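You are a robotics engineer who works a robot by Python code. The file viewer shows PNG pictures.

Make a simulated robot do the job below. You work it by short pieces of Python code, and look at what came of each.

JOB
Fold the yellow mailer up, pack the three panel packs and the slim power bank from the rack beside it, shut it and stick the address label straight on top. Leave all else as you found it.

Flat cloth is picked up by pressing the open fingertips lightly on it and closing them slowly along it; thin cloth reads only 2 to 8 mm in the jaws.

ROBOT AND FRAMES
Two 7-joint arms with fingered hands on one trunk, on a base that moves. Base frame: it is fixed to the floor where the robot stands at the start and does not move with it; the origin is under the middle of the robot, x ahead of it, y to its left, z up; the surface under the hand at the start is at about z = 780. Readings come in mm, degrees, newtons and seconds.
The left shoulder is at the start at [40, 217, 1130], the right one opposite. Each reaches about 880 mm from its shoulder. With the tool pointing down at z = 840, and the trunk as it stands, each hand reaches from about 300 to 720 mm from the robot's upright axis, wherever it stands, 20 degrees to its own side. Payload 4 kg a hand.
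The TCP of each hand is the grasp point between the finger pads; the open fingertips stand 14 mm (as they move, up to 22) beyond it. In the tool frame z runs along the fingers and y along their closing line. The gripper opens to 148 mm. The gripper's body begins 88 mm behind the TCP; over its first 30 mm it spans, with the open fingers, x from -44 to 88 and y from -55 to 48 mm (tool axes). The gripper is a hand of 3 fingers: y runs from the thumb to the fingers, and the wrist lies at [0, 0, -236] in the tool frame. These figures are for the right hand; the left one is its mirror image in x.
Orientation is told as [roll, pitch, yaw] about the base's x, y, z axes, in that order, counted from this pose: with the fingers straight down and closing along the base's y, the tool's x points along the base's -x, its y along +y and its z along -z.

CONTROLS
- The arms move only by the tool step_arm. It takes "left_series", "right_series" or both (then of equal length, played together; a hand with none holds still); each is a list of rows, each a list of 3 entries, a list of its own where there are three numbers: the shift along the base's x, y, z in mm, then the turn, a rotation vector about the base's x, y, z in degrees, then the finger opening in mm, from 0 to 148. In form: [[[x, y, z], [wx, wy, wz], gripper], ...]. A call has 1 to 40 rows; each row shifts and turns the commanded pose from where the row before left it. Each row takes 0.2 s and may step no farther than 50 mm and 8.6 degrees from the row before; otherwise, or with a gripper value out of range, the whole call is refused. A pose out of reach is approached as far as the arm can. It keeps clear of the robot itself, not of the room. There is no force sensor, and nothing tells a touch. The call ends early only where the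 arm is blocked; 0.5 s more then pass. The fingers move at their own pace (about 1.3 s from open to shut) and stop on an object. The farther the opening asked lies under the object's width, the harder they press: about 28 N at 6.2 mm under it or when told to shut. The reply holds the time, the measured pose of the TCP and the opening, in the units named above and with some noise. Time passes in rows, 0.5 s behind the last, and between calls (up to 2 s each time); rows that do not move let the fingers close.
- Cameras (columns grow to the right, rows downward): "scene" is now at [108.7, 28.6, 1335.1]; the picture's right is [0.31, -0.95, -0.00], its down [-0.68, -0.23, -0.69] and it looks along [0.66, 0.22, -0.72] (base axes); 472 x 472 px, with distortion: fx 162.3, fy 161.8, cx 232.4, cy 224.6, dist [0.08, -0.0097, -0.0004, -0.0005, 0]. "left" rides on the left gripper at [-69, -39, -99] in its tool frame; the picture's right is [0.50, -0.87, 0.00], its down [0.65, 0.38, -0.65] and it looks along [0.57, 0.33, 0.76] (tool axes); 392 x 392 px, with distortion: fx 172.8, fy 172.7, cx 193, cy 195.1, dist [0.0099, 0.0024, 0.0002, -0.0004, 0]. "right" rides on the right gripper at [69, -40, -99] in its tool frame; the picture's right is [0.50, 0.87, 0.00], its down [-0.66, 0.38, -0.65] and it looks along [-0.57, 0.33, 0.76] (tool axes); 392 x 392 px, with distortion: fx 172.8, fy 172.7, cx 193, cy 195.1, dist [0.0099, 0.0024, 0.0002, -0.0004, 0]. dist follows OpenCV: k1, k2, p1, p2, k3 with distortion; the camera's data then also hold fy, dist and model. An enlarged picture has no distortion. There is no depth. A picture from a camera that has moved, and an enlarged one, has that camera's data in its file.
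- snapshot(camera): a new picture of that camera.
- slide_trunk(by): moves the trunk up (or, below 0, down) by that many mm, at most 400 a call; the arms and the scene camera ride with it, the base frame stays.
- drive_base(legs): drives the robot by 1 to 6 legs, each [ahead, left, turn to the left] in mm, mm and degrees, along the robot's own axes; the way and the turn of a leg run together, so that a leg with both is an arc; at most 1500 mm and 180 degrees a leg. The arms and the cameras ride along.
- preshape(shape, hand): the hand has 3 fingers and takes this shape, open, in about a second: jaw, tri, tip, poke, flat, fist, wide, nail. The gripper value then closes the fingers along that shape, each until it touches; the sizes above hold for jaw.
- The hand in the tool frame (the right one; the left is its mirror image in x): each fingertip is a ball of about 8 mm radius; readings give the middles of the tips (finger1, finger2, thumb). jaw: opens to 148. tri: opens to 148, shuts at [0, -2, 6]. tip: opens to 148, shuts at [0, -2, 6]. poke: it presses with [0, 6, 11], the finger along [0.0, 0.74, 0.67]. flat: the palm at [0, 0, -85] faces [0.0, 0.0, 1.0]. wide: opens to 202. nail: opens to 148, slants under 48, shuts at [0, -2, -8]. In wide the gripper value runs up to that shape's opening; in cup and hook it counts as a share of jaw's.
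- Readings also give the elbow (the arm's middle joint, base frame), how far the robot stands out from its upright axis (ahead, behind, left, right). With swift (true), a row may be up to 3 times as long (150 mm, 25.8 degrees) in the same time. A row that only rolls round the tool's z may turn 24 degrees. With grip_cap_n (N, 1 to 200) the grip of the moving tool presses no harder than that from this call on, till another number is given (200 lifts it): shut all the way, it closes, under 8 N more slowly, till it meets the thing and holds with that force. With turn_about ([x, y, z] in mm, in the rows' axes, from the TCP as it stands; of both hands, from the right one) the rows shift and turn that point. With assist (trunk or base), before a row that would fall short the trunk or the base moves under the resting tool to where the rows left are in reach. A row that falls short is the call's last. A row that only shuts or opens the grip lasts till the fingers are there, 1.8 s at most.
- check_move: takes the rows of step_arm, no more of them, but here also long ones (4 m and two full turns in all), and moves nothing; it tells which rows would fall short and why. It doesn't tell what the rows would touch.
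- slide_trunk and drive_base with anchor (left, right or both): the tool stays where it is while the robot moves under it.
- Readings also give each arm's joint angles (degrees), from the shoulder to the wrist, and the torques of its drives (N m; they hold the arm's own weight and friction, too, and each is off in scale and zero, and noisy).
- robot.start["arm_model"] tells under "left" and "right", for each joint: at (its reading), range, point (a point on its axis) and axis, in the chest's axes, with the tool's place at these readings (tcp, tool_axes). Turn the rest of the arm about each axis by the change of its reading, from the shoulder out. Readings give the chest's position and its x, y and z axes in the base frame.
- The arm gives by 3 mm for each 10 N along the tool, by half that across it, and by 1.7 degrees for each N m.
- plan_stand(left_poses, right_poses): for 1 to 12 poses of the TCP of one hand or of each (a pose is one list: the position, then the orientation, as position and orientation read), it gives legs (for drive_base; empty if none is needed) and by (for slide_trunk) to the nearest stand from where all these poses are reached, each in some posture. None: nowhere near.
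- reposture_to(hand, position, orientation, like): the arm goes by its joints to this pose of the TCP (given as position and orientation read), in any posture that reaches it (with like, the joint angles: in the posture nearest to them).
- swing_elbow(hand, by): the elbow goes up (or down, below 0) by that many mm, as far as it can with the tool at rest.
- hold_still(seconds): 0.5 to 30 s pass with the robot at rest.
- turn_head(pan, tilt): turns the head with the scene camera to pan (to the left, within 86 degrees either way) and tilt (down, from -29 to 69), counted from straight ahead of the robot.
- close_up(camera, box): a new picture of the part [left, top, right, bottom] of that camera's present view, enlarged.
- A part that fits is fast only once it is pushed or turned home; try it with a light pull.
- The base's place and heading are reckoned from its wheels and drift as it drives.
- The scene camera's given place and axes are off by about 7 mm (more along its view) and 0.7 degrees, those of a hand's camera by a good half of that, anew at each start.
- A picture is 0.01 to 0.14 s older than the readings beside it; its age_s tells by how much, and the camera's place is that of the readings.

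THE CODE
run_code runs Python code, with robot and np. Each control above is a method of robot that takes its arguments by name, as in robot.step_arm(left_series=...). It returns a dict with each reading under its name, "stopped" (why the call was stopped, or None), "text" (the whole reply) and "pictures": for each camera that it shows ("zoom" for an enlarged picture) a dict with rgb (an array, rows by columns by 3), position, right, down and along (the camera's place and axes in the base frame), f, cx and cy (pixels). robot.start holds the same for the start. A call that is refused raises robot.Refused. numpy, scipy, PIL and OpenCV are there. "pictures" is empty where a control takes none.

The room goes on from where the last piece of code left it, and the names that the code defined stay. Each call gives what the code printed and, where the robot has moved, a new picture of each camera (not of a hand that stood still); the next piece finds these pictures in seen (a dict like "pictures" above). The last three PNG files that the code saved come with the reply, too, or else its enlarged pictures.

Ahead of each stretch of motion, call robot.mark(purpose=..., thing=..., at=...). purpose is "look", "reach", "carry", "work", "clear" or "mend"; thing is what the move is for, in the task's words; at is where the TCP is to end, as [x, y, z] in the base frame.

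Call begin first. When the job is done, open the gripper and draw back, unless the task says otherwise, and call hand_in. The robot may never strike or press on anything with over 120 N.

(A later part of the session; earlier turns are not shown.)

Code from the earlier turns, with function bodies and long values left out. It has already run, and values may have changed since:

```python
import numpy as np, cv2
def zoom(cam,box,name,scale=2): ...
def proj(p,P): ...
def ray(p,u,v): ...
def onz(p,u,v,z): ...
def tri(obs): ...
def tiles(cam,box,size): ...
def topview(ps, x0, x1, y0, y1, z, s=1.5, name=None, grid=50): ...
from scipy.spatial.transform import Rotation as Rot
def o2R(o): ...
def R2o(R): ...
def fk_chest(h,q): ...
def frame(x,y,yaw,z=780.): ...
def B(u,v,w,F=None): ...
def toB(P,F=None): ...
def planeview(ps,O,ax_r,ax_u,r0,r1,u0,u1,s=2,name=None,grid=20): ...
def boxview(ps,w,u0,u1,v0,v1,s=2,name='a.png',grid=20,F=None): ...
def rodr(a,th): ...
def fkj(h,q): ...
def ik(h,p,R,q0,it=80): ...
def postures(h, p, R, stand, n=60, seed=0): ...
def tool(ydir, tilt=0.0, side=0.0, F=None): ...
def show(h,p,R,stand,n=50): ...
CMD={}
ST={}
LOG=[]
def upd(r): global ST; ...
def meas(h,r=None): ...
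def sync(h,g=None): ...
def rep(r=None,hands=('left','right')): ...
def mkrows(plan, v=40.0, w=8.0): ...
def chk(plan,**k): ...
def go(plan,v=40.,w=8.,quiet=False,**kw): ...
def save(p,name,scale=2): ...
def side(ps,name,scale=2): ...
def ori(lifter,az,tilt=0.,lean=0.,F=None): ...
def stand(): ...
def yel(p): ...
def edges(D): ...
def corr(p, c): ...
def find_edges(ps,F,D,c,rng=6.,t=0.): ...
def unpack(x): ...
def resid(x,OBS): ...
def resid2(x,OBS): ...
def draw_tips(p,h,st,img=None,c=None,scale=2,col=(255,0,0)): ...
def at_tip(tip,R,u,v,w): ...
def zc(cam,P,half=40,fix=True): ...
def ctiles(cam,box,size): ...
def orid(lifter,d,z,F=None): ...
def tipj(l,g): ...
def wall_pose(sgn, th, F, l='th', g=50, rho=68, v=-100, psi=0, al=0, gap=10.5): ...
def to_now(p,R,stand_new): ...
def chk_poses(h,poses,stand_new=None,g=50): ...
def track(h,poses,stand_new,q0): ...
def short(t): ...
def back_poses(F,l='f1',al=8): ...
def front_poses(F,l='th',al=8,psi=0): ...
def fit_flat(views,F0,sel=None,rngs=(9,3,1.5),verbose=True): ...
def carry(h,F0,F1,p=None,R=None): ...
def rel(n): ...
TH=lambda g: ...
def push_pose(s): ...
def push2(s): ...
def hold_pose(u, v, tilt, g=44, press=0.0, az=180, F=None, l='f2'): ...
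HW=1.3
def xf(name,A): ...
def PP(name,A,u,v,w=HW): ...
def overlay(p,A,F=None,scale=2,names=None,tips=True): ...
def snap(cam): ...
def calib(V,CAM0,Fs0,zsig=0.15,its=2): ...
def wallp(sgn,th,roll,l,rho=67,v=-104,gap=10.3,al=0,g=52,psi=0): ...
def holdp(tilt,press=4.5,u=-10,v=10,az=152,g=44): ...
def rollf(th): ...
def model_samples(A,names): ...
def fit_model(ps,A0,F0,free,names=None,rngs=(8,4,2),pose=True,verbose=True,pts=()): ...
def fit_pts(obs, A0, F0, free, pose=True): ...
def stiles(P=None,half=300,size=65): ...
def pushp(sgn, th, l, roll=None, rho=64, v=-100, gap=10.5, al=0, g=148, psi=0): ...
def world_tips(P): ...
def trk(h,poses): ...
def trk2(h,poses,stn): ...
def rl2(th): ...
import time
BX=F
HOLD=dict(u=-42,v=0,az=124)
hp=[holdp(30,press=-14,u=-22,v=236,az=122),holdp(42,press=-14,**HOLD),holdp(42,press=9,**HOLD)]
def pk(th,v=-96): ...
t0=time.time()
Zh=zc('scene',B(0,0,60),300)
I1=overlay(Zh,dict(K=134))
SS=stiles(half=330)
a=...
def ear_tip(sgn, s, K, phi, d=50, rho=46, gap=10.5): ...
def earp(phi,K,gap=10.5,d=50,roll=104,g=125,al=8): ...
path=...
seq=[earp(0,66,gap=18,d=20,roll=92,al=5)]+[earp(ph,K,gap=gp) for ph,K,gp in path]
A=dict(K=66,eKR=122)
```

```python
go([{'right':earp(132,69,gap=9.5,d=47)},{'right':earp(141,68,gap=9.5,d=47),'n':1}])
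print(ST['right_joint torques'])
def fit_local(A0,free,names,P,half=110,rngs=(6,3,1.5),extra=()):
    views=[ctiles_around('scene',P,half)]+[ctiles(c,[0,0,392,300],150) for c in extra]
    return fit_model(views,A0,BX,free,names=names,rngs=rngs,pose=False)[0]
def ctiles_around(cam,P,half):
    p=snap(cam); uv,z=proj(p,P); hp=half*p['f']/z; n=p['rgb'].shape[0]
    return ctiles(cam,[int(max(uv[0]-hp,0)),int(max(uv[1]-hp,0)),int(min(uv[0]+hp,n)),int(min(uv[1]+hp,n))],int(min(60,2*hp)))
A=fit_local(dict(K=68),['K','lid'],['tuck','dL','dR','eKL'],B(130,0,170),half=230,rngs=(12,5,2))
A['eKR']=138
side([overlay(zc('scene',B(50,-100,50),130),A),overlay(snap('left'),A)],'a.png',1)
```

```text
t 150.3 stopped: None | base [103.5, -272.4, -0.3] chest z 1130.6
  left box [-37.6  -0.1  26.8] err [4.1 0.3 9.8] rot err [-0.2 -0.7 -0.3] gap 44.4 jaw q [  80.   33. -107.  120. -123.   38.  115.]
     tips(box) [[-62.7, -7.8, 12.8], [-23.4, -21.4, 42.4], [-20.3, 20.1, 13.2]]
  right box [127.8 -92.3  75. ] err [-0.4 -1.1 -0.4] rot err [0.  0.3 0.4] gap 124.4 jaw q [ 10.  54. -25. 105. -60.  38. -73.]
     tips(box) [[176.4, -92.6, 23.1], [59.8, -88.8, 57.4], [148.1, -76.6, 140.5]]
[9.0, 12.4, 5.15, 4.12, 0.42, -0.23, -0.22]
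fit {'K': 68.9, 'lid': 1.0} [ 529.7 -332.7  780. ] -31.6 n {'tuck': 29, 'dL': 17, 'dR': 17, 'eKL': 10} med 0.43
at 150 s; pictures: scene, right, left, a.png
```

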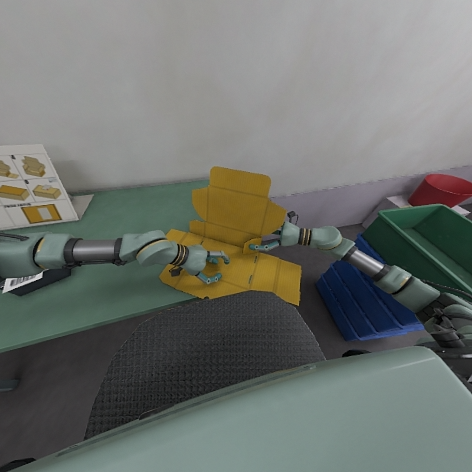

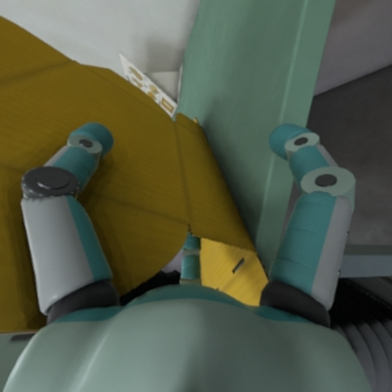

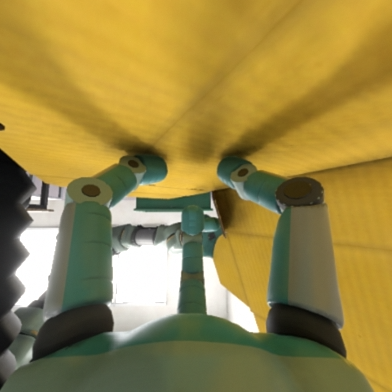

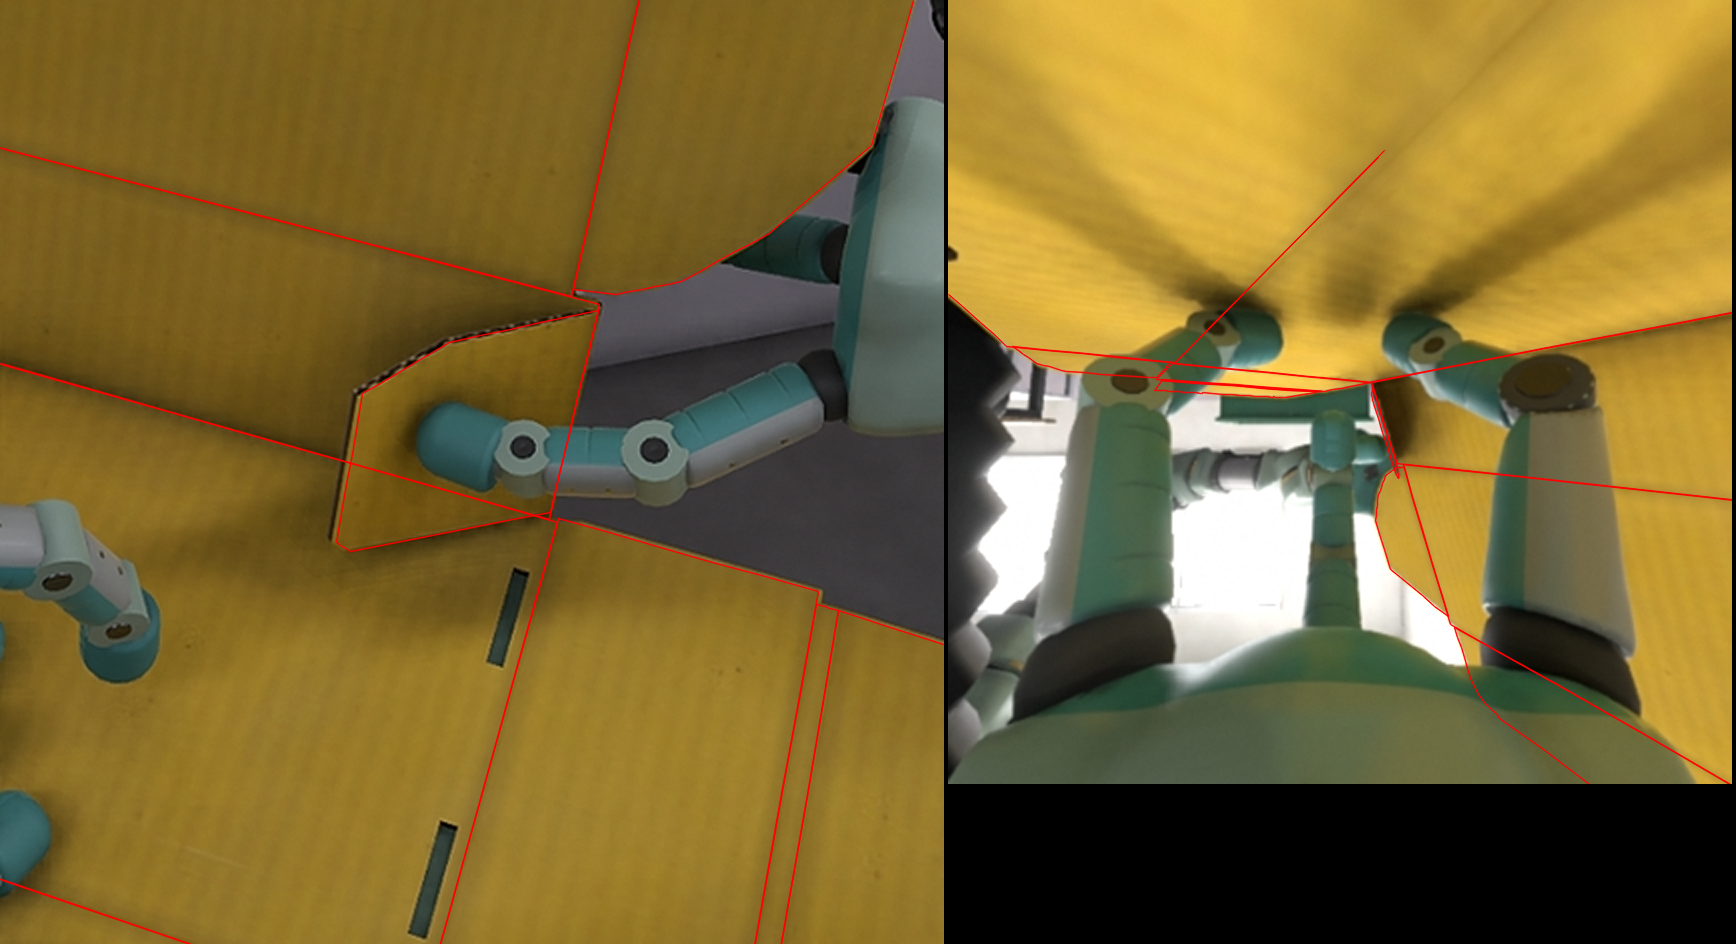

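```python
go([{'right':earp(150,68,gap=9.5,d=47)},{'right':earp(158,68,gap=9.5,d=47),'n':1}],quiet=True)
upd(robot.hold_still(seconds=7))
A['eKR']=158; I1=overlay(zc('scene',B(50,-100,50),130),A)
out=earp(90,71,gap=60,d=47)
robot.mark(purpose='clear',thing='back right ear',at=out[0].tolist())
go([{'right':earp(140,69,gap=10,d=47)},{'right':earp(115,70,gap=11,d=47)},{'right':earp(90,71,gap=20,d=47)},{'right':out}])
A=fit_local(dict(K=70),['K','lid'],['tuck','dL','dR','eKL'],B(130,0,170),half=230,rngs=(12,5,2))
A['eKR']=80
side([I1,overlay(zc('scene',B(50,-100,50),130),A)],'a.png',1)
```

```text
t 159.7 stopped: None | base [103.5, -272.4, -0.3] chest z 1130.8
  left box [-37.9  -0.8  26. ] err [ 3.8 -0.3  9. ] rot err [-0.3 -0.6 -0.4] gap 45.3 jaw q [  80.   33. -107.  119. -123.   37.  115.]
     tips(box) [[-63.5, -8.8, 11.4], [-23.8, -22.1, 41.6], [-21.2, 19.9, 12.4]]
  right box [ 116.2 -181.2   75.7] err [ 0.5  0.6 -2. ] rot err [0.1 0.2 0.1] gap 124.1 jaw q [ -9.  60.  -9. 106. -49.  46. -88.]
     tips(box) [[164.9, -181.7, 23.9], [47.8, -178.5, 58.7], [136.2, -166.5, 141.4]]
fit {'K': 71.7, 'lid': 0.9} [ 529.7 -332.7  780. ] -31.6 n {'tuck': 29, 'dL': 17, 'dR': 17, 'eKL': 10} med 0.44
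at 160 s; pictures: scene, right, a.png
```

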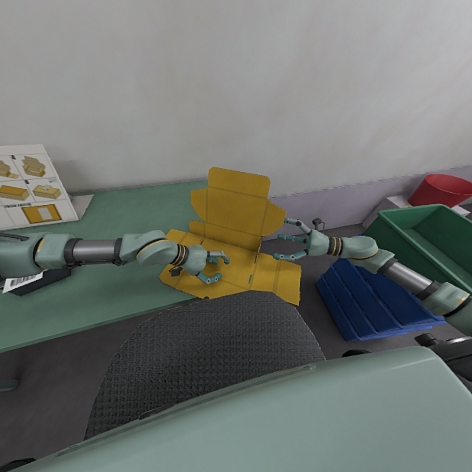

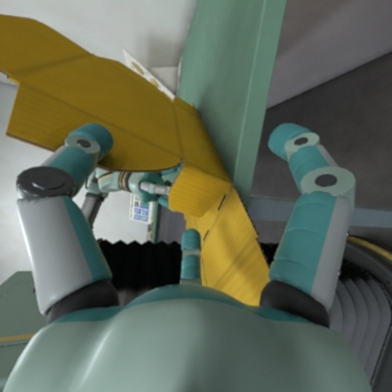

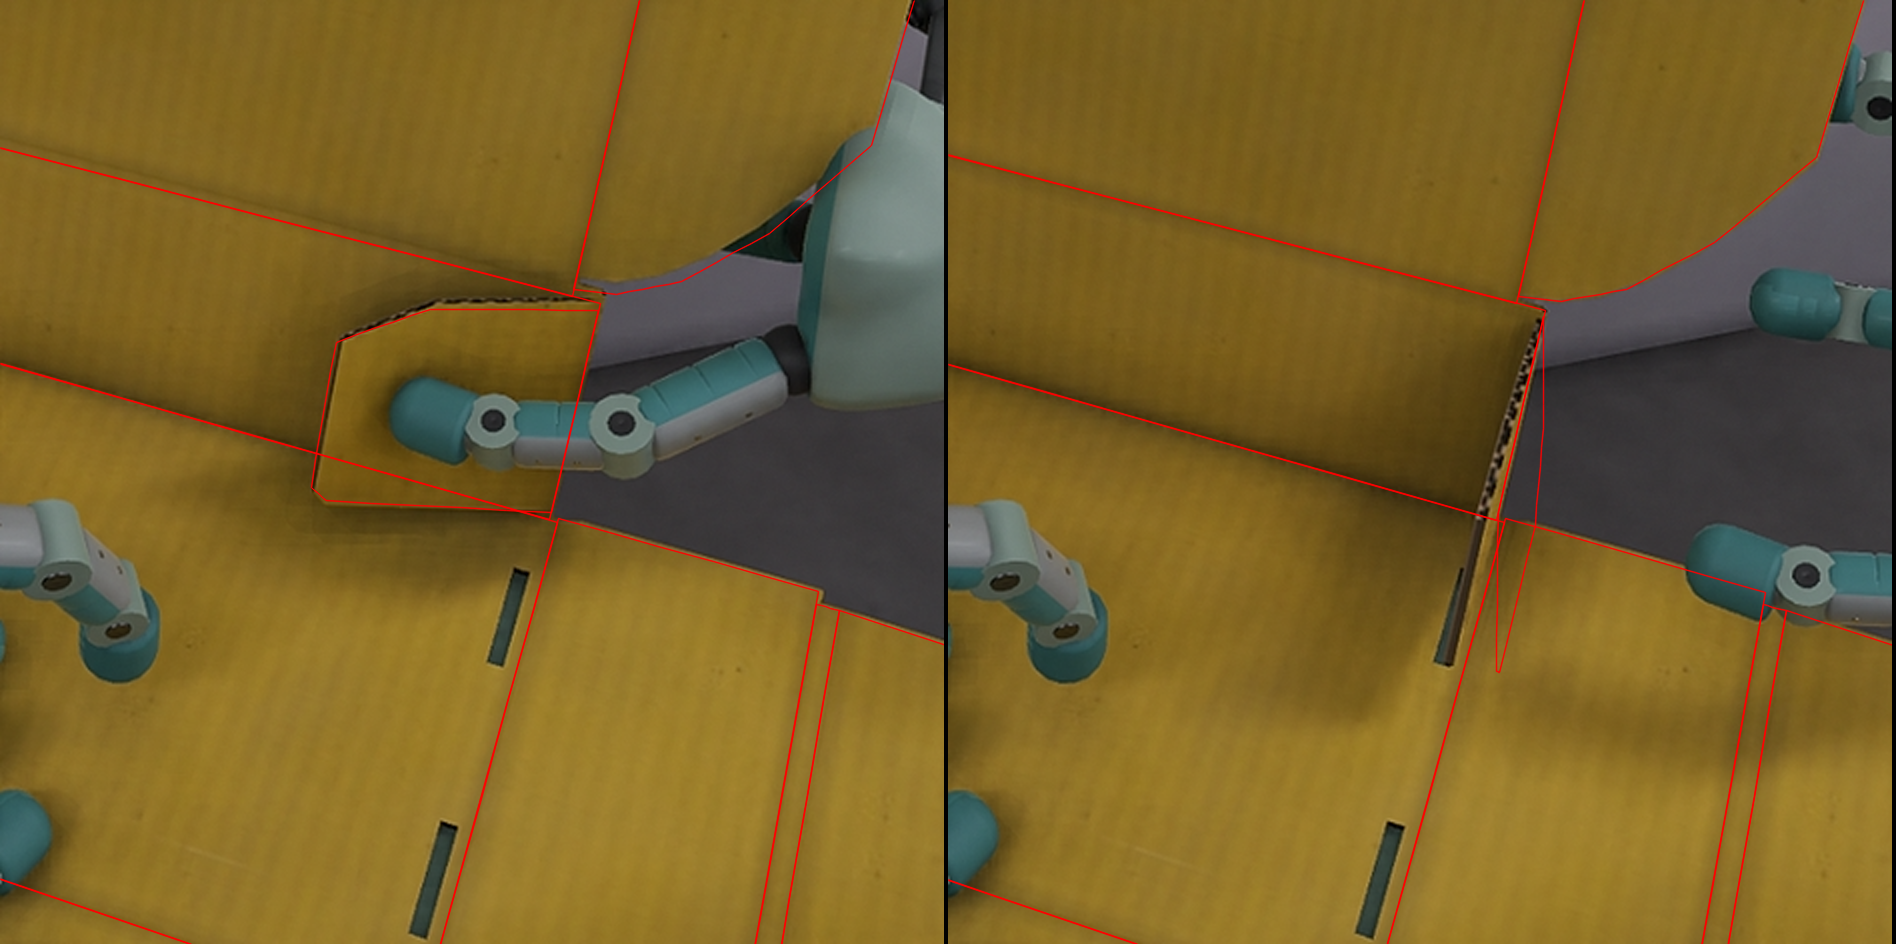

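```python
A=dict(K=71.7,lid=0.9,eKR=94)
def rollR(ang,al=0,psi=0,F=None):
    # right hand pointing along +v; finger f2 lies at angle ang (from +u toward +w) from the hand's axis
    a=np.radians(ang); return orid('f2',[-np.cos(a),0,-np.sin(a)],[np.tan(np.radians(psi)),1,-np.tan(np.radians(al))],F)
Rp=rollR(90)
pl=[{'right':(B(85,-232,72),rollR(170,6),60.)},{'right':(B(25,-305,45),rollR(112,2),60.)},{'right':(B(0,-302,-2),Rp,60.)},{'right':(B(0,-260,-2),Rp,60.),'n':2}]
chk(pl)
robot.mark(purpose='reach',thing='right side flap of the mailer',at=B(0,-260,-2).tolist())
go(pl,w=12) if False else go(pl)
side([overlay(zc('scene',B(0,-200,20),170),A),overlay(snap('right'),A)],'a.png',1)
```

```text
16 rows: every row is in reach
right fingertips at the last pose, as now bent (base frame): [[344.0, -517.0, 741.0], [396.0, -550.0, 846.0], [446.0, -582.0, 741.0]]
t 163.5 stopped: None | base [103.5, -272.3, -0.3] chest z 1131.8
  left box [-39.   -0.   27.3] err [ 2.7  0.4 10.3] rot err [-0.2 -0.8 -0.5] gap 42.2 jaw q [  80.   33. -107.  119. -123.   38.  115.]
     tips(box) [[-64.5, -8.0, 12.7], [-24.9, -21.3, 42.9], [-21.4, 19.6, 13.0]]
  right box [  -0.8 -259.8   -4. ] err [-0.8  0.2 -2. ] rot err [ 0.2  0.2 -0. ] gap 58.4 jaw q [-33.  62. -16. 102. -18.  59. -39.]
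     tips(box) [[-33.7, -254.3, -21.9], [-1.3, -253.4, 34.5], [32.0, -253.6, -22.7]]
at 164 s; pictures: scene, right, left, a.png
```

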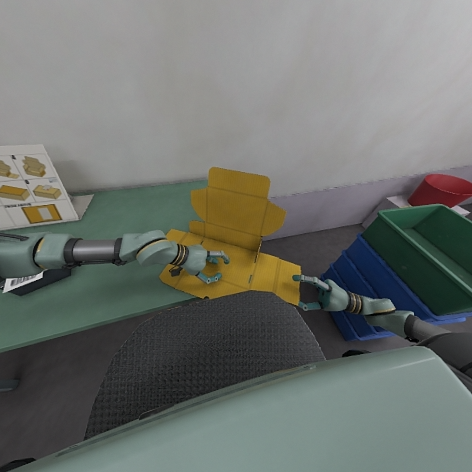

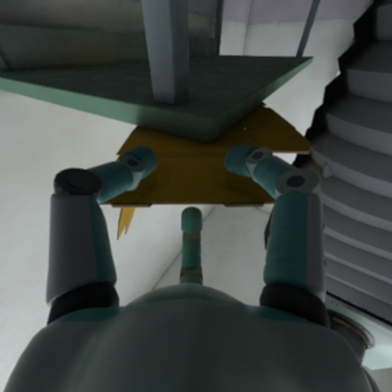

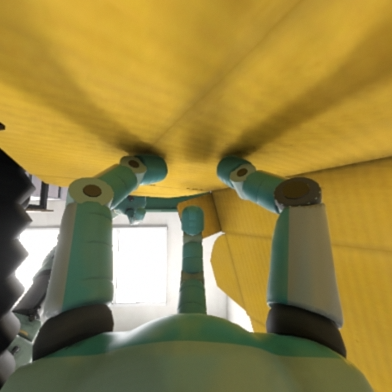

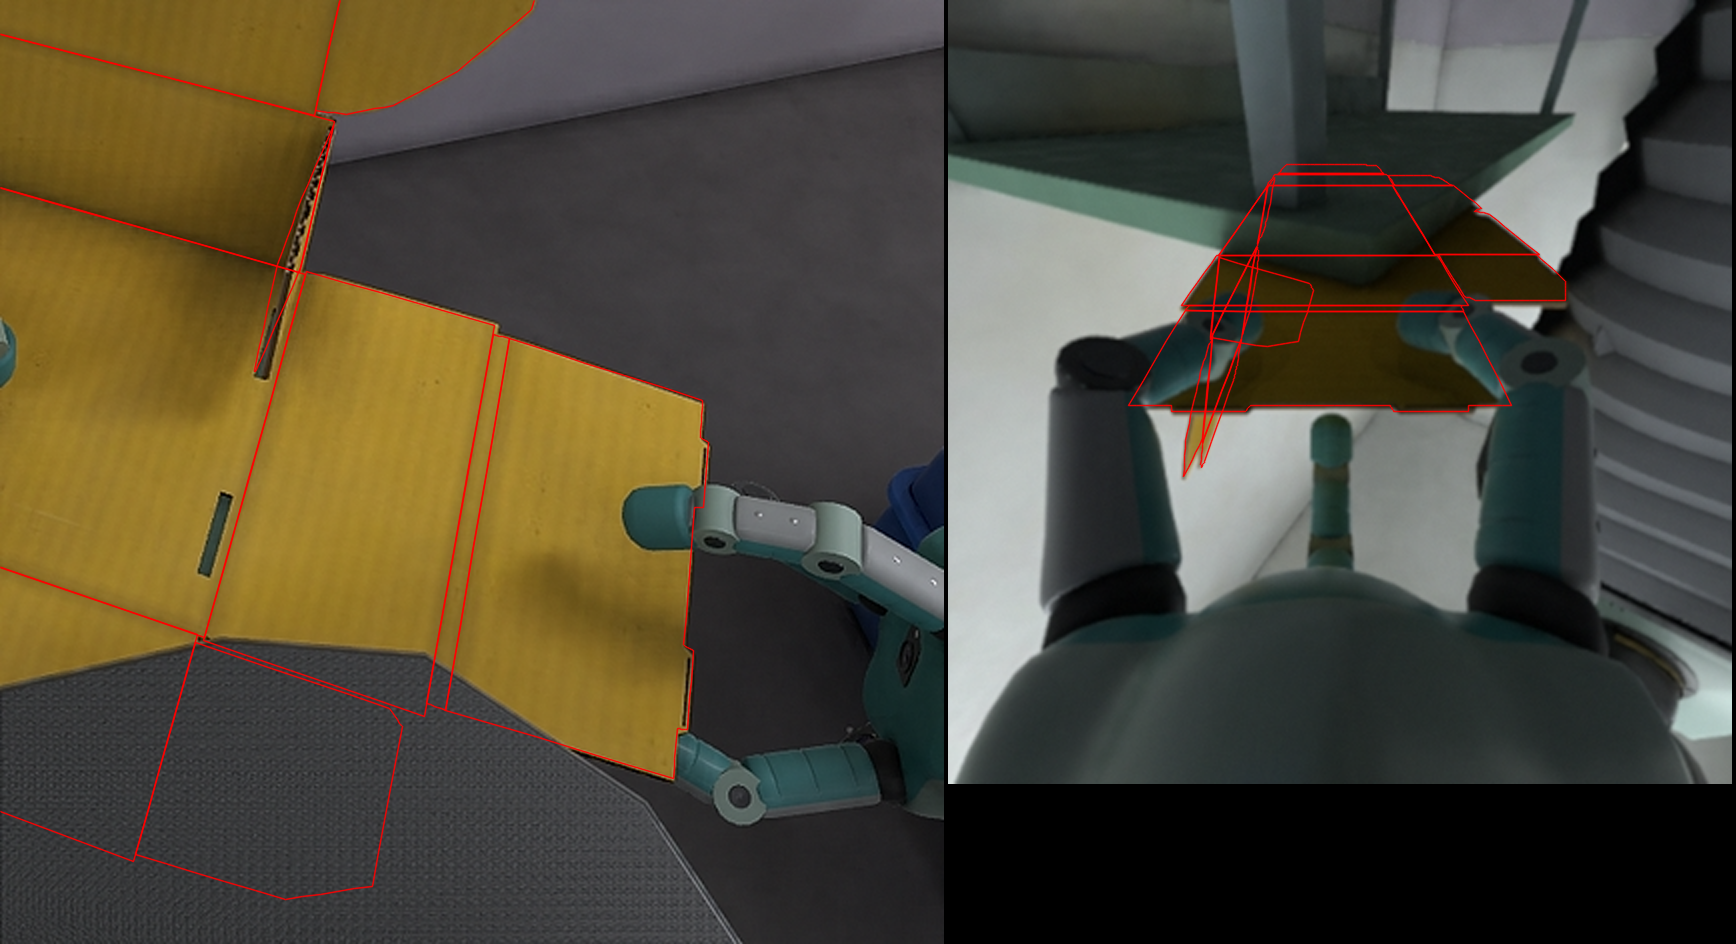

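```python
robot.mark(purpose='carry',thing='yellow mailer (set straight at the table edge)',at=[576,-650,780])
go([{'right':(B(0,-259,-0.5),Rp,0.),'n':1},{'right':(None,None,0.),'n':2}],grip_cap_n=22)
print(ST['right_fingertips'])
Fn=frame(585,-392,-2)
Rv=ori('f1',170,0,0,Fn)
def inter(F0,F1,s): return frame(*(F0['o'][:2]*(1-s)+F1['o'][:2]*s),F0['yaw']*(1-s)+F1['yaw']*s)
F0=BX
pl=[{'left':(CMD['left'][0]+[0,0,26],None,30.),'n':2}]
RL0=CMD['left'][1]; pL0=CMD['left'][0]+[0,0,26]; rv=Rot.from_matrix(Rv@RL0.T).as_rotvec()
pL1=B(33,10,34,Fn)
for k in np.linspace(0,1,13)[1:]:
    s=3*k*k-2*k**3; F=inter(F0,Fn,s); bl=toB(pL0,F0)*(1-s)+toB(pL1,Fn)*s
    pl.append({'right':(*carry('right',F0,F),0.),'left':(B(*bl,F),Rot.from_rotvec(rv*s).as_matrix()@RL0,30.)})
chk(pl); BX=Fn
go(pl)
SS=stiles(half=330)
a,F=fit_model([SS],dict(A,eKR=91),BX,['K','lid'],rngs=(12,5,2))
side([overlay(zc('scene',B(0,0,60),330),a,F)],'a.png',1)
```

```text
t 164.7 stopped: None | base [103.5, -272.4, -0.3] chest z 1131.8
  left box [-38.5  -1.1  26.5] err [ 3.2 -0.7  9.5] rot err [-0.2 -0.6 -0.5] gap 45.3 jaw q [  80.   33. -107.  119. -122.   37.  114.]
     tips(box) [[-64.1, -9.2, 11.9], [-24.4, -22.5, 42.1], [-20.9, 18.9, 13.0]]
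  right box [  -1.  -260.    -3.1] err [-1.  -1.  -2.6] rot err [ 0.1 -0.  -0. ] gap 22.5 jaw q [-33.  62. -15. 102. -18.  59. -39.]
     tips(box) [[-19.9, -253.3, -13.8], [-1.3, -254.4, 18.6], [15.8, -254.2, -12.8]]
[[18.7, 11.0, 6.7], [-18.6, 11.1, 5.7], [0.0, -19.4, 5.8]]
20 rows: right hand would fall short: row 18, 19 (row 18: the arm is stretched; short by 11.0 mm and 2.0 degrees; the last pose is in reach with the trunk moved by -200.0 mm; with assist the robot looks for a place from which the rows are in reach)
left fingertips at the last pose, as now bent (base frame): [[600.0, -406.0, 808.0], [649.0, -390.0, 808.0], [611.0, -355.0, 809.0]]
right fingertips at the last pose, as now bent (base frame): [[557.0, -644.0, 768.0], [575.0, -645.0, 799.0], [591.0, -645.0, 769.0]]
t 169.1 stopped: None | base [103.5, -272.4, -0.3] chest z 1132.3
  left box [25.8 10.9 33.1] err [-7.2  0.9 -0.9] rot err [-2.3 -2.2 -5.3] gap 30.0 jaw q [  88.   -3. -103.   74. -116.   88.  155.]
     tips(box) [[10.1, -4.5, 27.0], [47.2, 5.4, 28.3], [19.9, 32.6, 25.7]]
  right box [ -22.  -252.7   -3.7] err [-22.    6.3  -3.2] rot err [ 0.3  0.3 -3.7] gap 0.1 jaw q [ 44.  42. -62.  15. -82. 151. -70.]
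     tips(box) [[-27.9, -247.1, -6.7], [-23.1, -247.8, 6.1], [-17.2, -248.2, -6.2]]
fit {'K': 65.7, 'lid': 2.6} [ 568.3 -386.3  780. ] -3.3 n {'base': 32, 'F': 20, 'lid': 1, 'tuck': 25, 'eFL': 15, 'eKL': 11, 'dL': 9, 'oL': 7, 'iL': 24, 'eFR': 15, 'eKR': 5, 'dR': 17, 'oR': 10, 'iR': 22} med 0.2
at 169 s; pictures: scene, right, left, a.png
```

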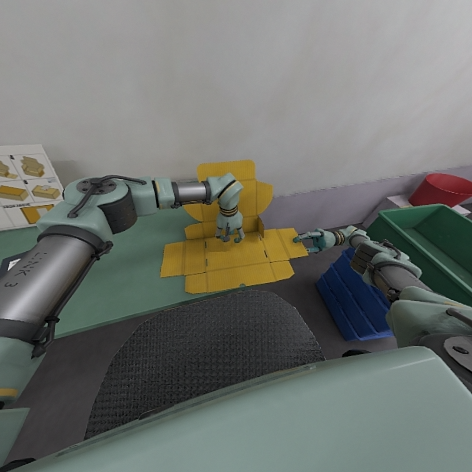

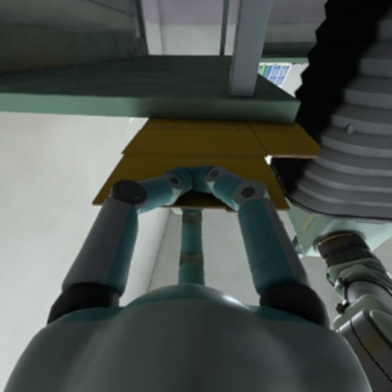

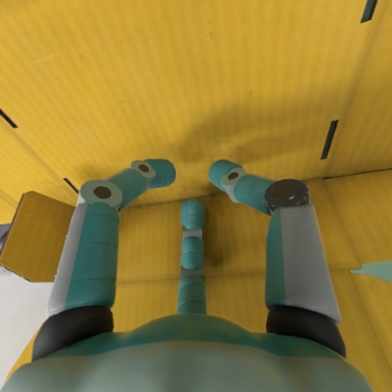

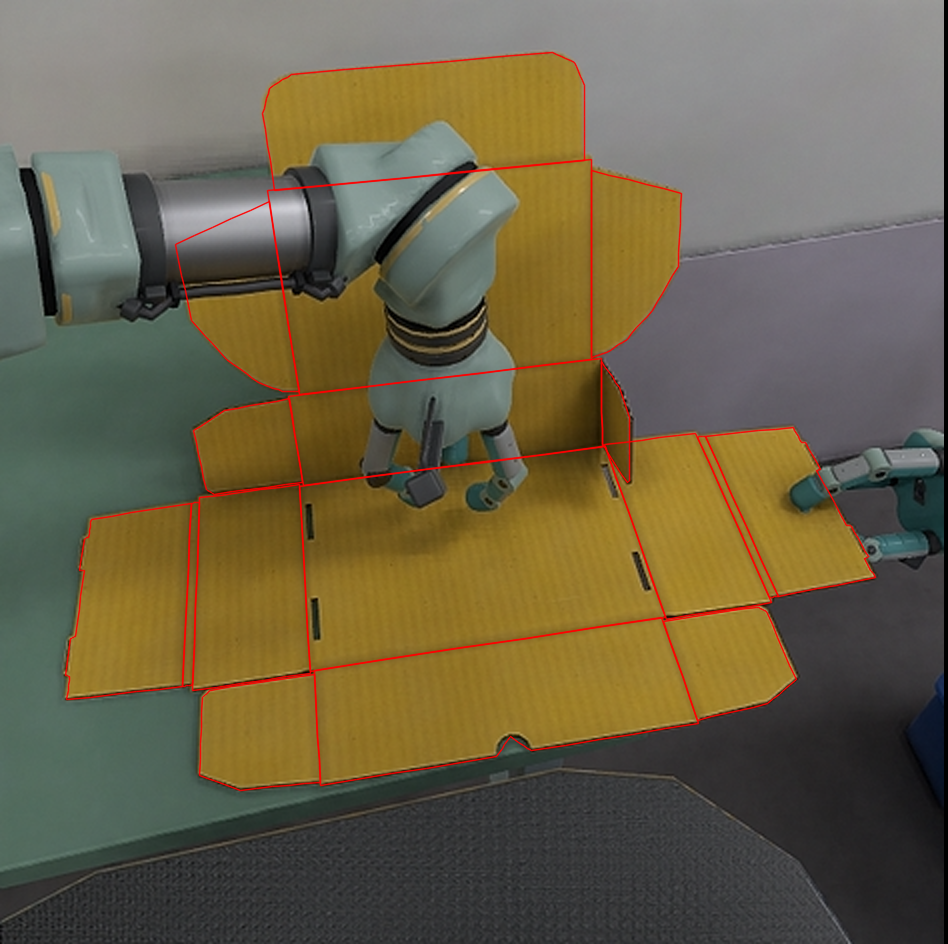

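```python
print(ST['text'][-700:]); print([k for k in ST if k not in robot.start])
BX=F; A=dict(a)
sync('left'); sync('right'); CMD['right'][2]=0.
def pf(th,v=-105,g=120,gap=10.5,rho=64):
    return pushp(-1,th,'f2',roll=np.interp(th,[0,60,90,150],[32,80,102,146]),v=v,g=g,al=np.interp(th,[60,150],[0,6]),rho=rho,gap=gap)
seq=[(B(-5,-300,-2),rollR(88,0,6),60.),(B(-110,-295,-30),rollR(70,0,3),90.),pf(0,v=-215,gap=17),pf(0,gap=16)]+[pf(th,v=np.interp(th,[0,40],[-105,-100])) for th in (20,40,60,90,120,150)]
trk2('right',seq,stand())
```

```text
ngles: [43.7, 41.8, -62.1, 15.0, -82.3, 151.2, -69.6]
right_joint torques: [13.56, 11.01, 1.54, 0.25, 0.75, 0.75, -0.29]
right_elbow: [353.0, -719.0, 931.9]
right hand out of reach, approached as far as the arm can: row 18 (row 18: the arm is stretched; short by 11.0 mm and 2.0 degrees)
left joints allow a turn about the tool's z of: [330.0, -20.0]
right joints allow a turn about the tool's z of: [250.0, -110.0]
trunk travel left (down, up): [-302.0, 204.0]
robot x, y, heading: [103.5, -272.4, -0.3]
stands out: [569.0, 276.0, 276.0, 654.0]
chest position: [109.9, -281.9, 1132.3]
chest axes: [[1.0, -0.0057, -0.0044], [0.0057, 1.0, 0.0023], [0.0044, -0.0023, 1.0]]
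head pan, tilt: [-12.0, 48.0]
['right hand out of reach, approached as far as the arm can', "left joints allow a turn about the tool's z of", "right joints allow a turn about the tool's z of"]
   False [43, 44, -63, 11, -83, 155, -72] [[514.0, -674.0, 760.0], [548.0, -680.0, 816.0], [579.0, -685.0, 758.0]]
   True [21, 56, -51, 41, -67, 133, -41] [[390.0, -663.0, 741.0], [460.0, -671.0, 800.0], [476.0, -672.0, 709.0]]
   True [6, 57, -47, 62, -56, 110, -20] [[312.0, -587.0, 709.0], [415.0, -593.0, 764.0], [411.0, -593.0, 647.0]]
   True [2, 53, -45, 81, -49, 84, -3] [[318.0, -477.0, 710.0], [422.0, -483.0, 765.0], [418.0, -483.0, 648.0]]
   True [-1, 59, -45, 92, -43, 76, 16] [[307.0, -474.0, 769.0], [422.0, -481.0, 793.0], [386.0, -479.0, 681.0]]
   True [0, 65, -46, 101, -37, 70, 34] [[313.0, -472.0, 823.0], [430.0, -479.0, 814.0], [364.0, -475.0, 717.0]]
   True [3, 69, -48, 106, -32, 67, 52] [[334.0, -473.0, 872.0], [445.0, -479.0, 831.0], [355.0, -474.0, 756.0]]
   True [13, 73, -52, 110, -30, 63, 82] [[388.0, -473.0, 924.0], [475.0, -481.0, 845.0], [363.0, -476.0, 809.0]]
   True [25, 71, -56, 107, -32, 63, 112] [[458.0, -473.0, 948.0], [509.0, -483.0, 842.0], [391.0, -476.0, 850.0]]
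   True [35, 67, -62, 100, -35, 65, 139] [[528.0, -472.0, 939.0], [536.0, -485.0, 822.0], [430.0, -473.0, 873.0]]
right hand would fall short: row 1 (row 1: the arm is stretched; short by 33.0 mm and 3.0 degrees; another posture of the arm reaches the last pose; with assist the robot looks for a place from which the rows are in reach)
at 169 s; pictures: scene
```

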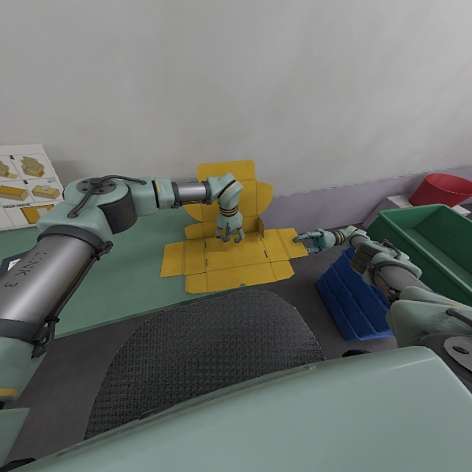

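```python
def go(plan,v=40.,w=8.,quiet=False,check=True,**kw):
    rows,poses=mkrows(plan,v,w); n=len(next(iter(rows.values())))
    if check and n<=40:
        t=robot.check_move(**{h+'_series':rows[h] for h in rows})['text']
        if 'every row is in reach' not in t: raise RuntimeError('not moved: '+short(t))
    for i in range(0,n,40):
        r=upd(robot.step_arm(**{h+'_series':rows[h][i:i+40] for h in rows},**kw)); LOG.append(r)
        for h in rows: CMD[h]=list(poses[h][min(i+39,n-1)])
        odd=[k for k in r if k not in robot.start and 'allow a turn' not in k]
        if r['stopped'] or odd:
            print('!!! ',r['stopped'],{k:r[k] for k in odd})
            if r['stopped'] or any('out of reach' in k for k in odd): rep(r); raise RuntimeError('call ended early')
    if not quiet: rep(r)
    return r
dsh=np.array([-9,-2,0.]); BX=frame(*(BX['o']+dsh)[:2],BX['yaw'])
Rv=ori('f1',165,0,0)
robot.mark(purpose='reach',thing='base of the mailer (hold it down)',at=B(33,10,10).tolist())
go([{'right':(CMD['right'][0]+dsh+[0,0,1.5],None,0.),'left':(B(33,10,24),Rv,30.),'n':2},{'left':(B(33,10,17.5-7.5),Rv,30.),'n':3}])
print(ST['left_joint torques'])
pr=toB(CMD['right'][0]); print(pr)
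robot.mark(purpose='reach',thing='front wall of the mailer',at=pf(0,gap=16)[0].tolist())
go([{'right':(None,None,45.),'n':1},{'right':(B(-70,pr[1]-1,-3),rollR(89,0,3),55.),'v':30},{'right':(B(-125,pr[1],-12),rollR(80,0,1),70.)},{'right':pf(0,v=-232,gap=18)},{'right':pf(0,v=-140,gap=17)}])
SS=stiles(half=330)
a,F=fit_model([SS],A,BX,['K','lid'],rngs=(6,3,1.5))
side([overlay(zc('scene',B(-60,-60,20),260),a,F),overlay(snap('right'),a,F)],'a.png',1)
```

```text
t 170.7 stopped: None | base [103.5, -272.4, -0.3] chest z 1130.6
  left box [31.3  9.8 17.6] err [-1.7 -0.2  7.6] rot err [-0.2 -0.1  0.1] gap 31.0 jaw q [  87.   -4. -105.   75. -115.   89.  155.]
     tips(box) [[15.5, -5.5, 11.4], [52.5, 4.6, 11.9], [25.0, 31.7, 11.2]]
  right box [  -0.6 -258.7   -1.9] err [-1.3 -0.8  0.3] rot err [0. 0. 0.] gap 0.1 jaw q [ 39.  46. -54.  26. -77. 141. -58.]
     tips(box) [[-6.7, -253.2, -4.9], [-1.8, -253.8, 7.9], [4.1, -254.0, -4.4]]
[12.38, -1.92, 2.3, 0.3, 0.3, -0.41, 0.04]
[   0.6 -257.9   -2.2]
t 174.8 stopped: None | base [103.5, -272.4, -0.3] chest z 1130.2
  left box [31.2  9.8 18.1] err [-1.8 -0.2  8.1] rot err [-0.1 -0.  -0. ] gap 29.5 jaw q [  87.   -4. -105.   74. -115.   89.  154.]
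     tips(box) [[15.3, -5.4, 11.9], [55.3, 3.2, 11.8], [25.0, 31.7, 11.8]]
  right box [-180.5 -145.1  -73.3] err [-3.6  0.9  0.1] rot err [-0.  -0.1 -0. ] gap 118.6 jaw q [  1.  56. -46.  78. -48.  90. -10.]
     tips(box) [[-248.6, -139.2, -72.1], [-144.3, -138.8, -14.9], [-148.2, -139.1, -133.1]]
fit {'K': 65.4, 'lid': 2.8} [ 566.1 -389.3  780. ] -4.9 n {'base': 32, 'F': 20, 'K': 3, 'tuck': 14, 'eFL': 15, 'eKL': 10, 'dL': 8, 'oL': 7, 'iL': 24, 'eFR': 15, 'eKR': 4, 'dR': 17, 'oR': 11, 'iR': 24} med 0.32
at 175 s; pictures: scene, right, left, a.png
```

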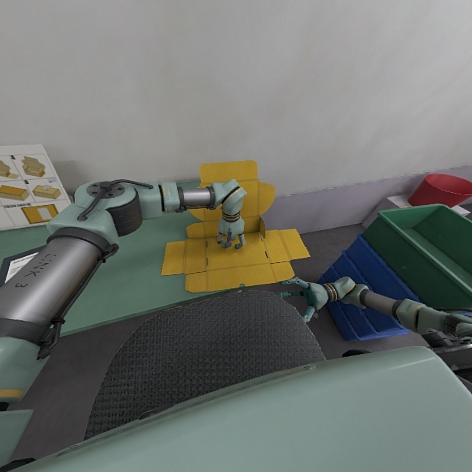

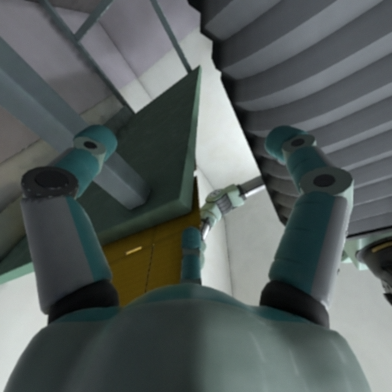

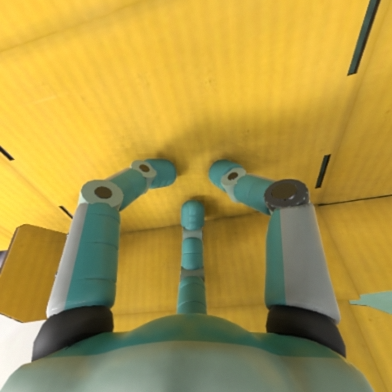

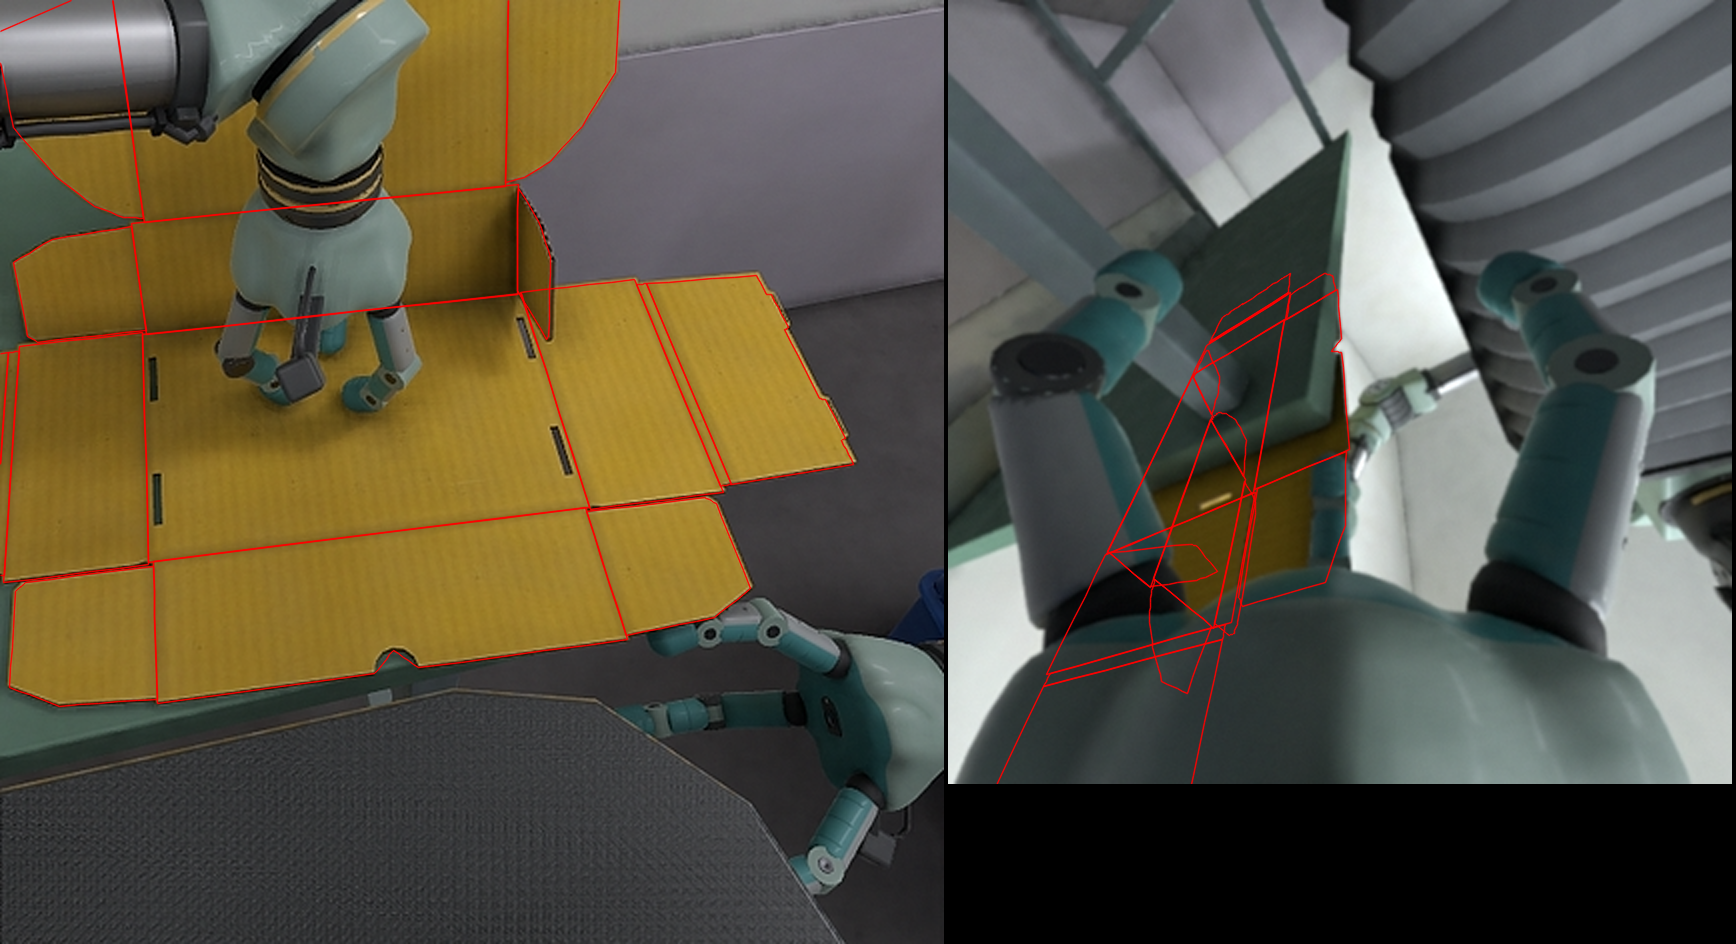

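```python
BX=F; A=a
CMD['right'][0]=CMD['right'][0]+BX['R']@[-2.6,0,0]
robot.mark(purpose='work',thing='fold the front wall past upright to set its crease',at=pf(145)[0].tolist())
pl=[{'right':pf(0,v=-106,gap=15),'n':2}]+[{'right':pf(th,v=np.interp(th,[10,45],[-106,-100]))} for th in (3,9,17,26,35,44,53,62,71,80,89,98,107,115,121,125)]
go(pl)
print(ST['right_joint torques'],ST['right_fingertips'])
SS=stiles(half=330)
a,F=fit_model([SS],dict(A,F=127),BX,['K','lid','F'],rngs=(6,3,1.5))
side([overlay(zc('scene',B(-20,-20,20),240),a,F),overlay(snap('right'),a,F)],'a.png',1)
```

```text
t 179.0 stopped: None | base [103.5, -272.4, -0.3] chest z 1130.3
  left box [26.6 10.2 17.9] err [ 0.8 -1.1  7.9] rot err [-0.2 -0.1  0.1] gap 29.7 jaw q [  87.   -4. -105.   74. -115.   89.  154.]
     tips(box) [[11.6, -7.2, 12.1], [47.9, 3.5, 11.8], [19.7, 31.9, 11.5]]
  right box [-105.7 -102.1  104.2] err [-3.1  0.8  2.6] rot err [0.1 0.2 0.3] gap 119.6 jaw q [ 26.  74. -58. 109. -29.  60. 116.]
     tips(box) [[-97.6, -91.1, 171.2], [-51.9, -98.6, 64.7], [-168.6, -98.4, 77.8]]
[8.47, 13.48, 5.11, 1.73, 0.64, -0.15, -0.15] [[59.5, 33.1, 5.9], [-56.6, 35.1, 6.1], [-0.3, -68.0, 6.0]]
fit {'K': 65.7, 'lid': 2.2, 'F': 121.0} [ 568.5 -390.9  780. ] -3.7 n {'base': 16, 'F': 12, 'K': 3, 'tuck': 16, 'eFL': 3, 'eKL': 10, 'dL': 8, 'oL': 6, 'iL': 24, 'eFR': 1, 'eKR': 3, 'dR': 17, 'oR': 10, 'sR': 1, 'iR': 12} med 0.26
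at 179 s; pictures: scene, right, a.png
```

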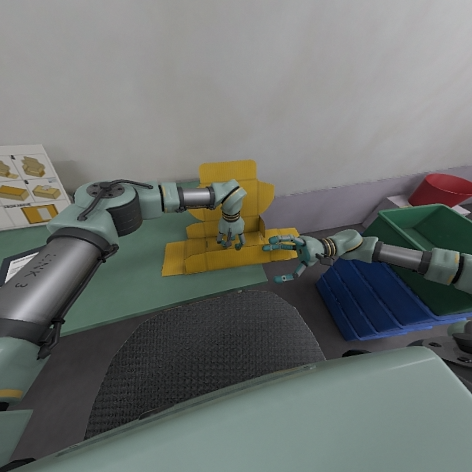

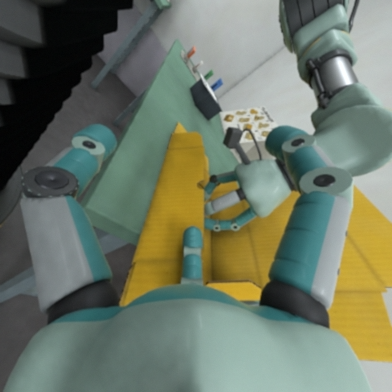

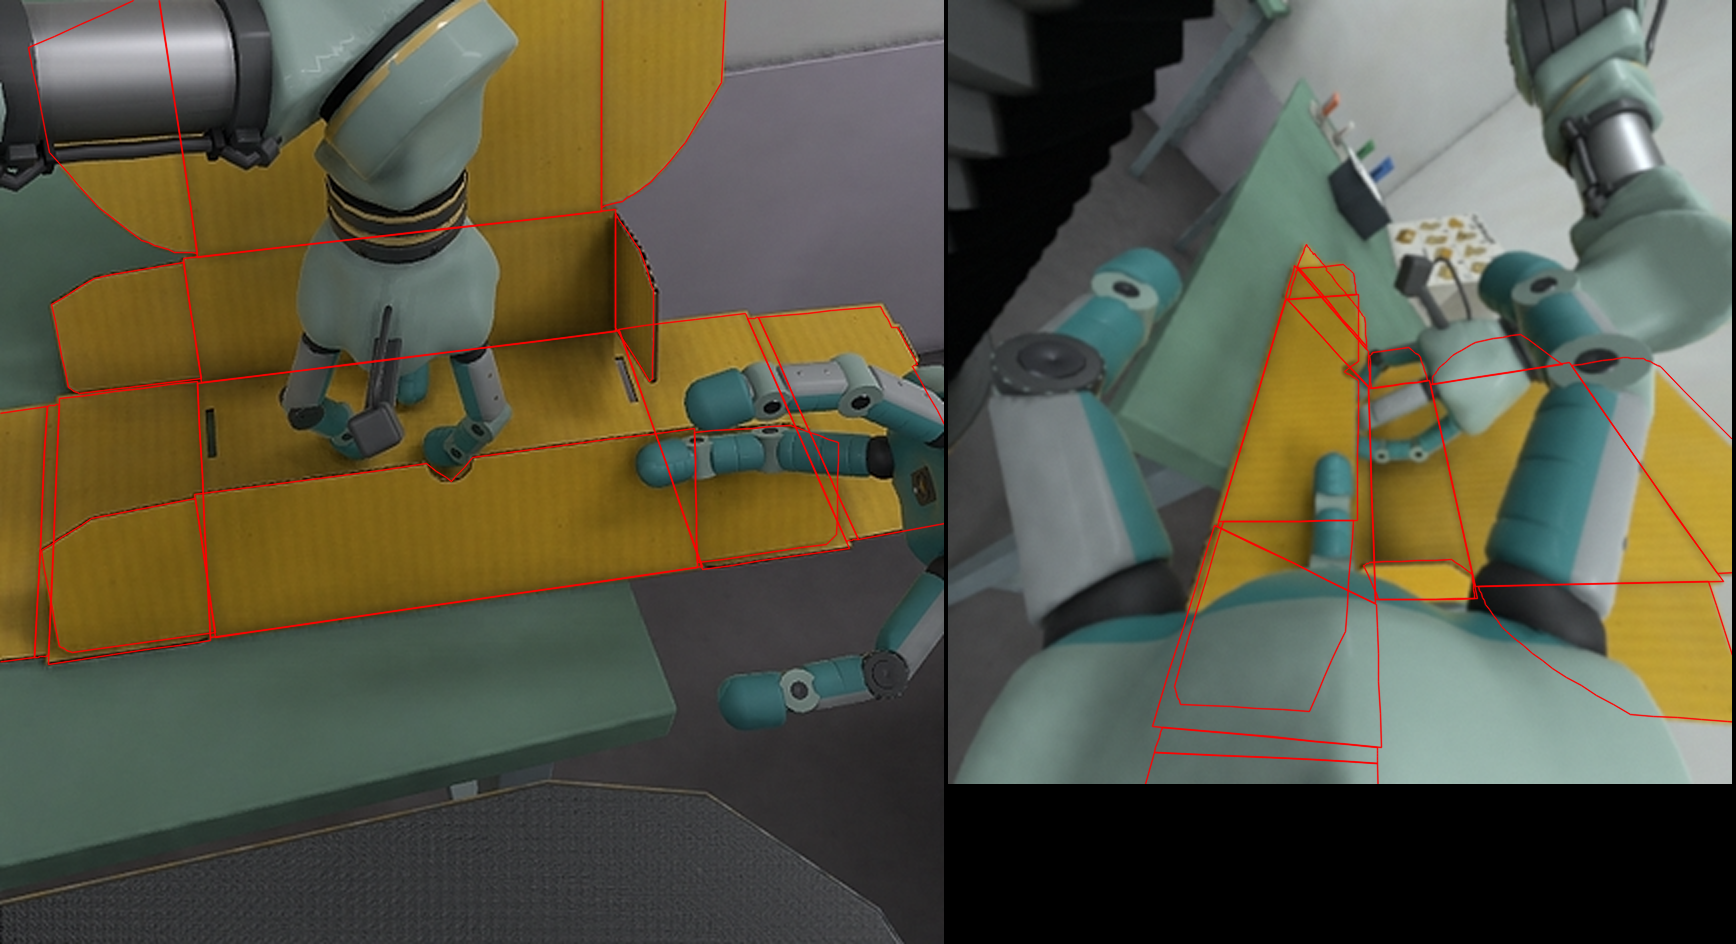

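```python
BX=F; A=a
def pf(th,v=-100,g=120,gap=10.5,rho=64):
    return pushp(-1,th,'f2',roll=np.interp(th,[0,60,90,150],[32,80,102,146]),v=v,g=g,al=np.interp(th,[60,150],[0,6]),rho=rho,gap=gap)
go([{'left':(CMD['left'][0]+[0,0,-3],None,None),'right':pf(127),'n':1},{'right':pf(133)},{'right':pf(138)}])
print(ST['right_joint torques'],ST['right_fingertips'],ST['left_joint torques'])
SS=stiles(half=330)
a,F=fit_model([SS],dict(A,F=134),BX,['K','lid','F'],rngs=(6,3,1.5))
side([overlay(zc('scene',B(-20,-20,20),240),a,F),overlay(snap('right'),a,F)],'a.png',1)
```

```text
t 180.3 stopped: None | base [103.4, -272.4, -0.3] chest z 1131.8
  left box [24.5 10.7 17.8] err [ 0.9 -1.5 10.8] rot err [-0.1 -0.   0.1] gap 30.4 jaw q [  87.   -4. -105.   73. -115.   89.  154.]
     tips(box) [[8.7, -5.9, 11.7], [45.6, 3.6, 11.7], [18.0, 32.6, 11.5]]
  right box [-85.8 -99.1 104.9] err [-3.2  2.4  2.8] rot err [0.4 0.3 0.2] gap 119.6 jaw q [ 32.  71. -60. 104. -32.  64. 128.]
     tips(box) [[-66.6, -87.7, 169.5], [-42.2, -97.0, 55.1], [-152.1, -94.7, 89.3]]
[9.32, 13.68, 5.34, 0.36, 0.59, -0.67, -0.19] [[59.5, 33.1, 5.9], [-57.8, 31.7, 6.0], [-0.3, -68.0, 6.0]] [7.98, -1.55, -0.01, 0.82, 0.62, 0.09, 0.05]
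fit {'K': 65.1, 'lid': 2.7, 'F': 129.9} [ 568.2 -390.9  780. ] -3.7 n {'base': 16, 'F': 7, 'K': 3, 'tuck': 16, 'eKL': 10, 'dL': 8, 'oL': 7, 'iL': 24, 'eKR': 4, 'dR': 17, 'oR': 6, 'iR': 5} med 0.24
at 180 s; pictures: scene, right, a.png
```

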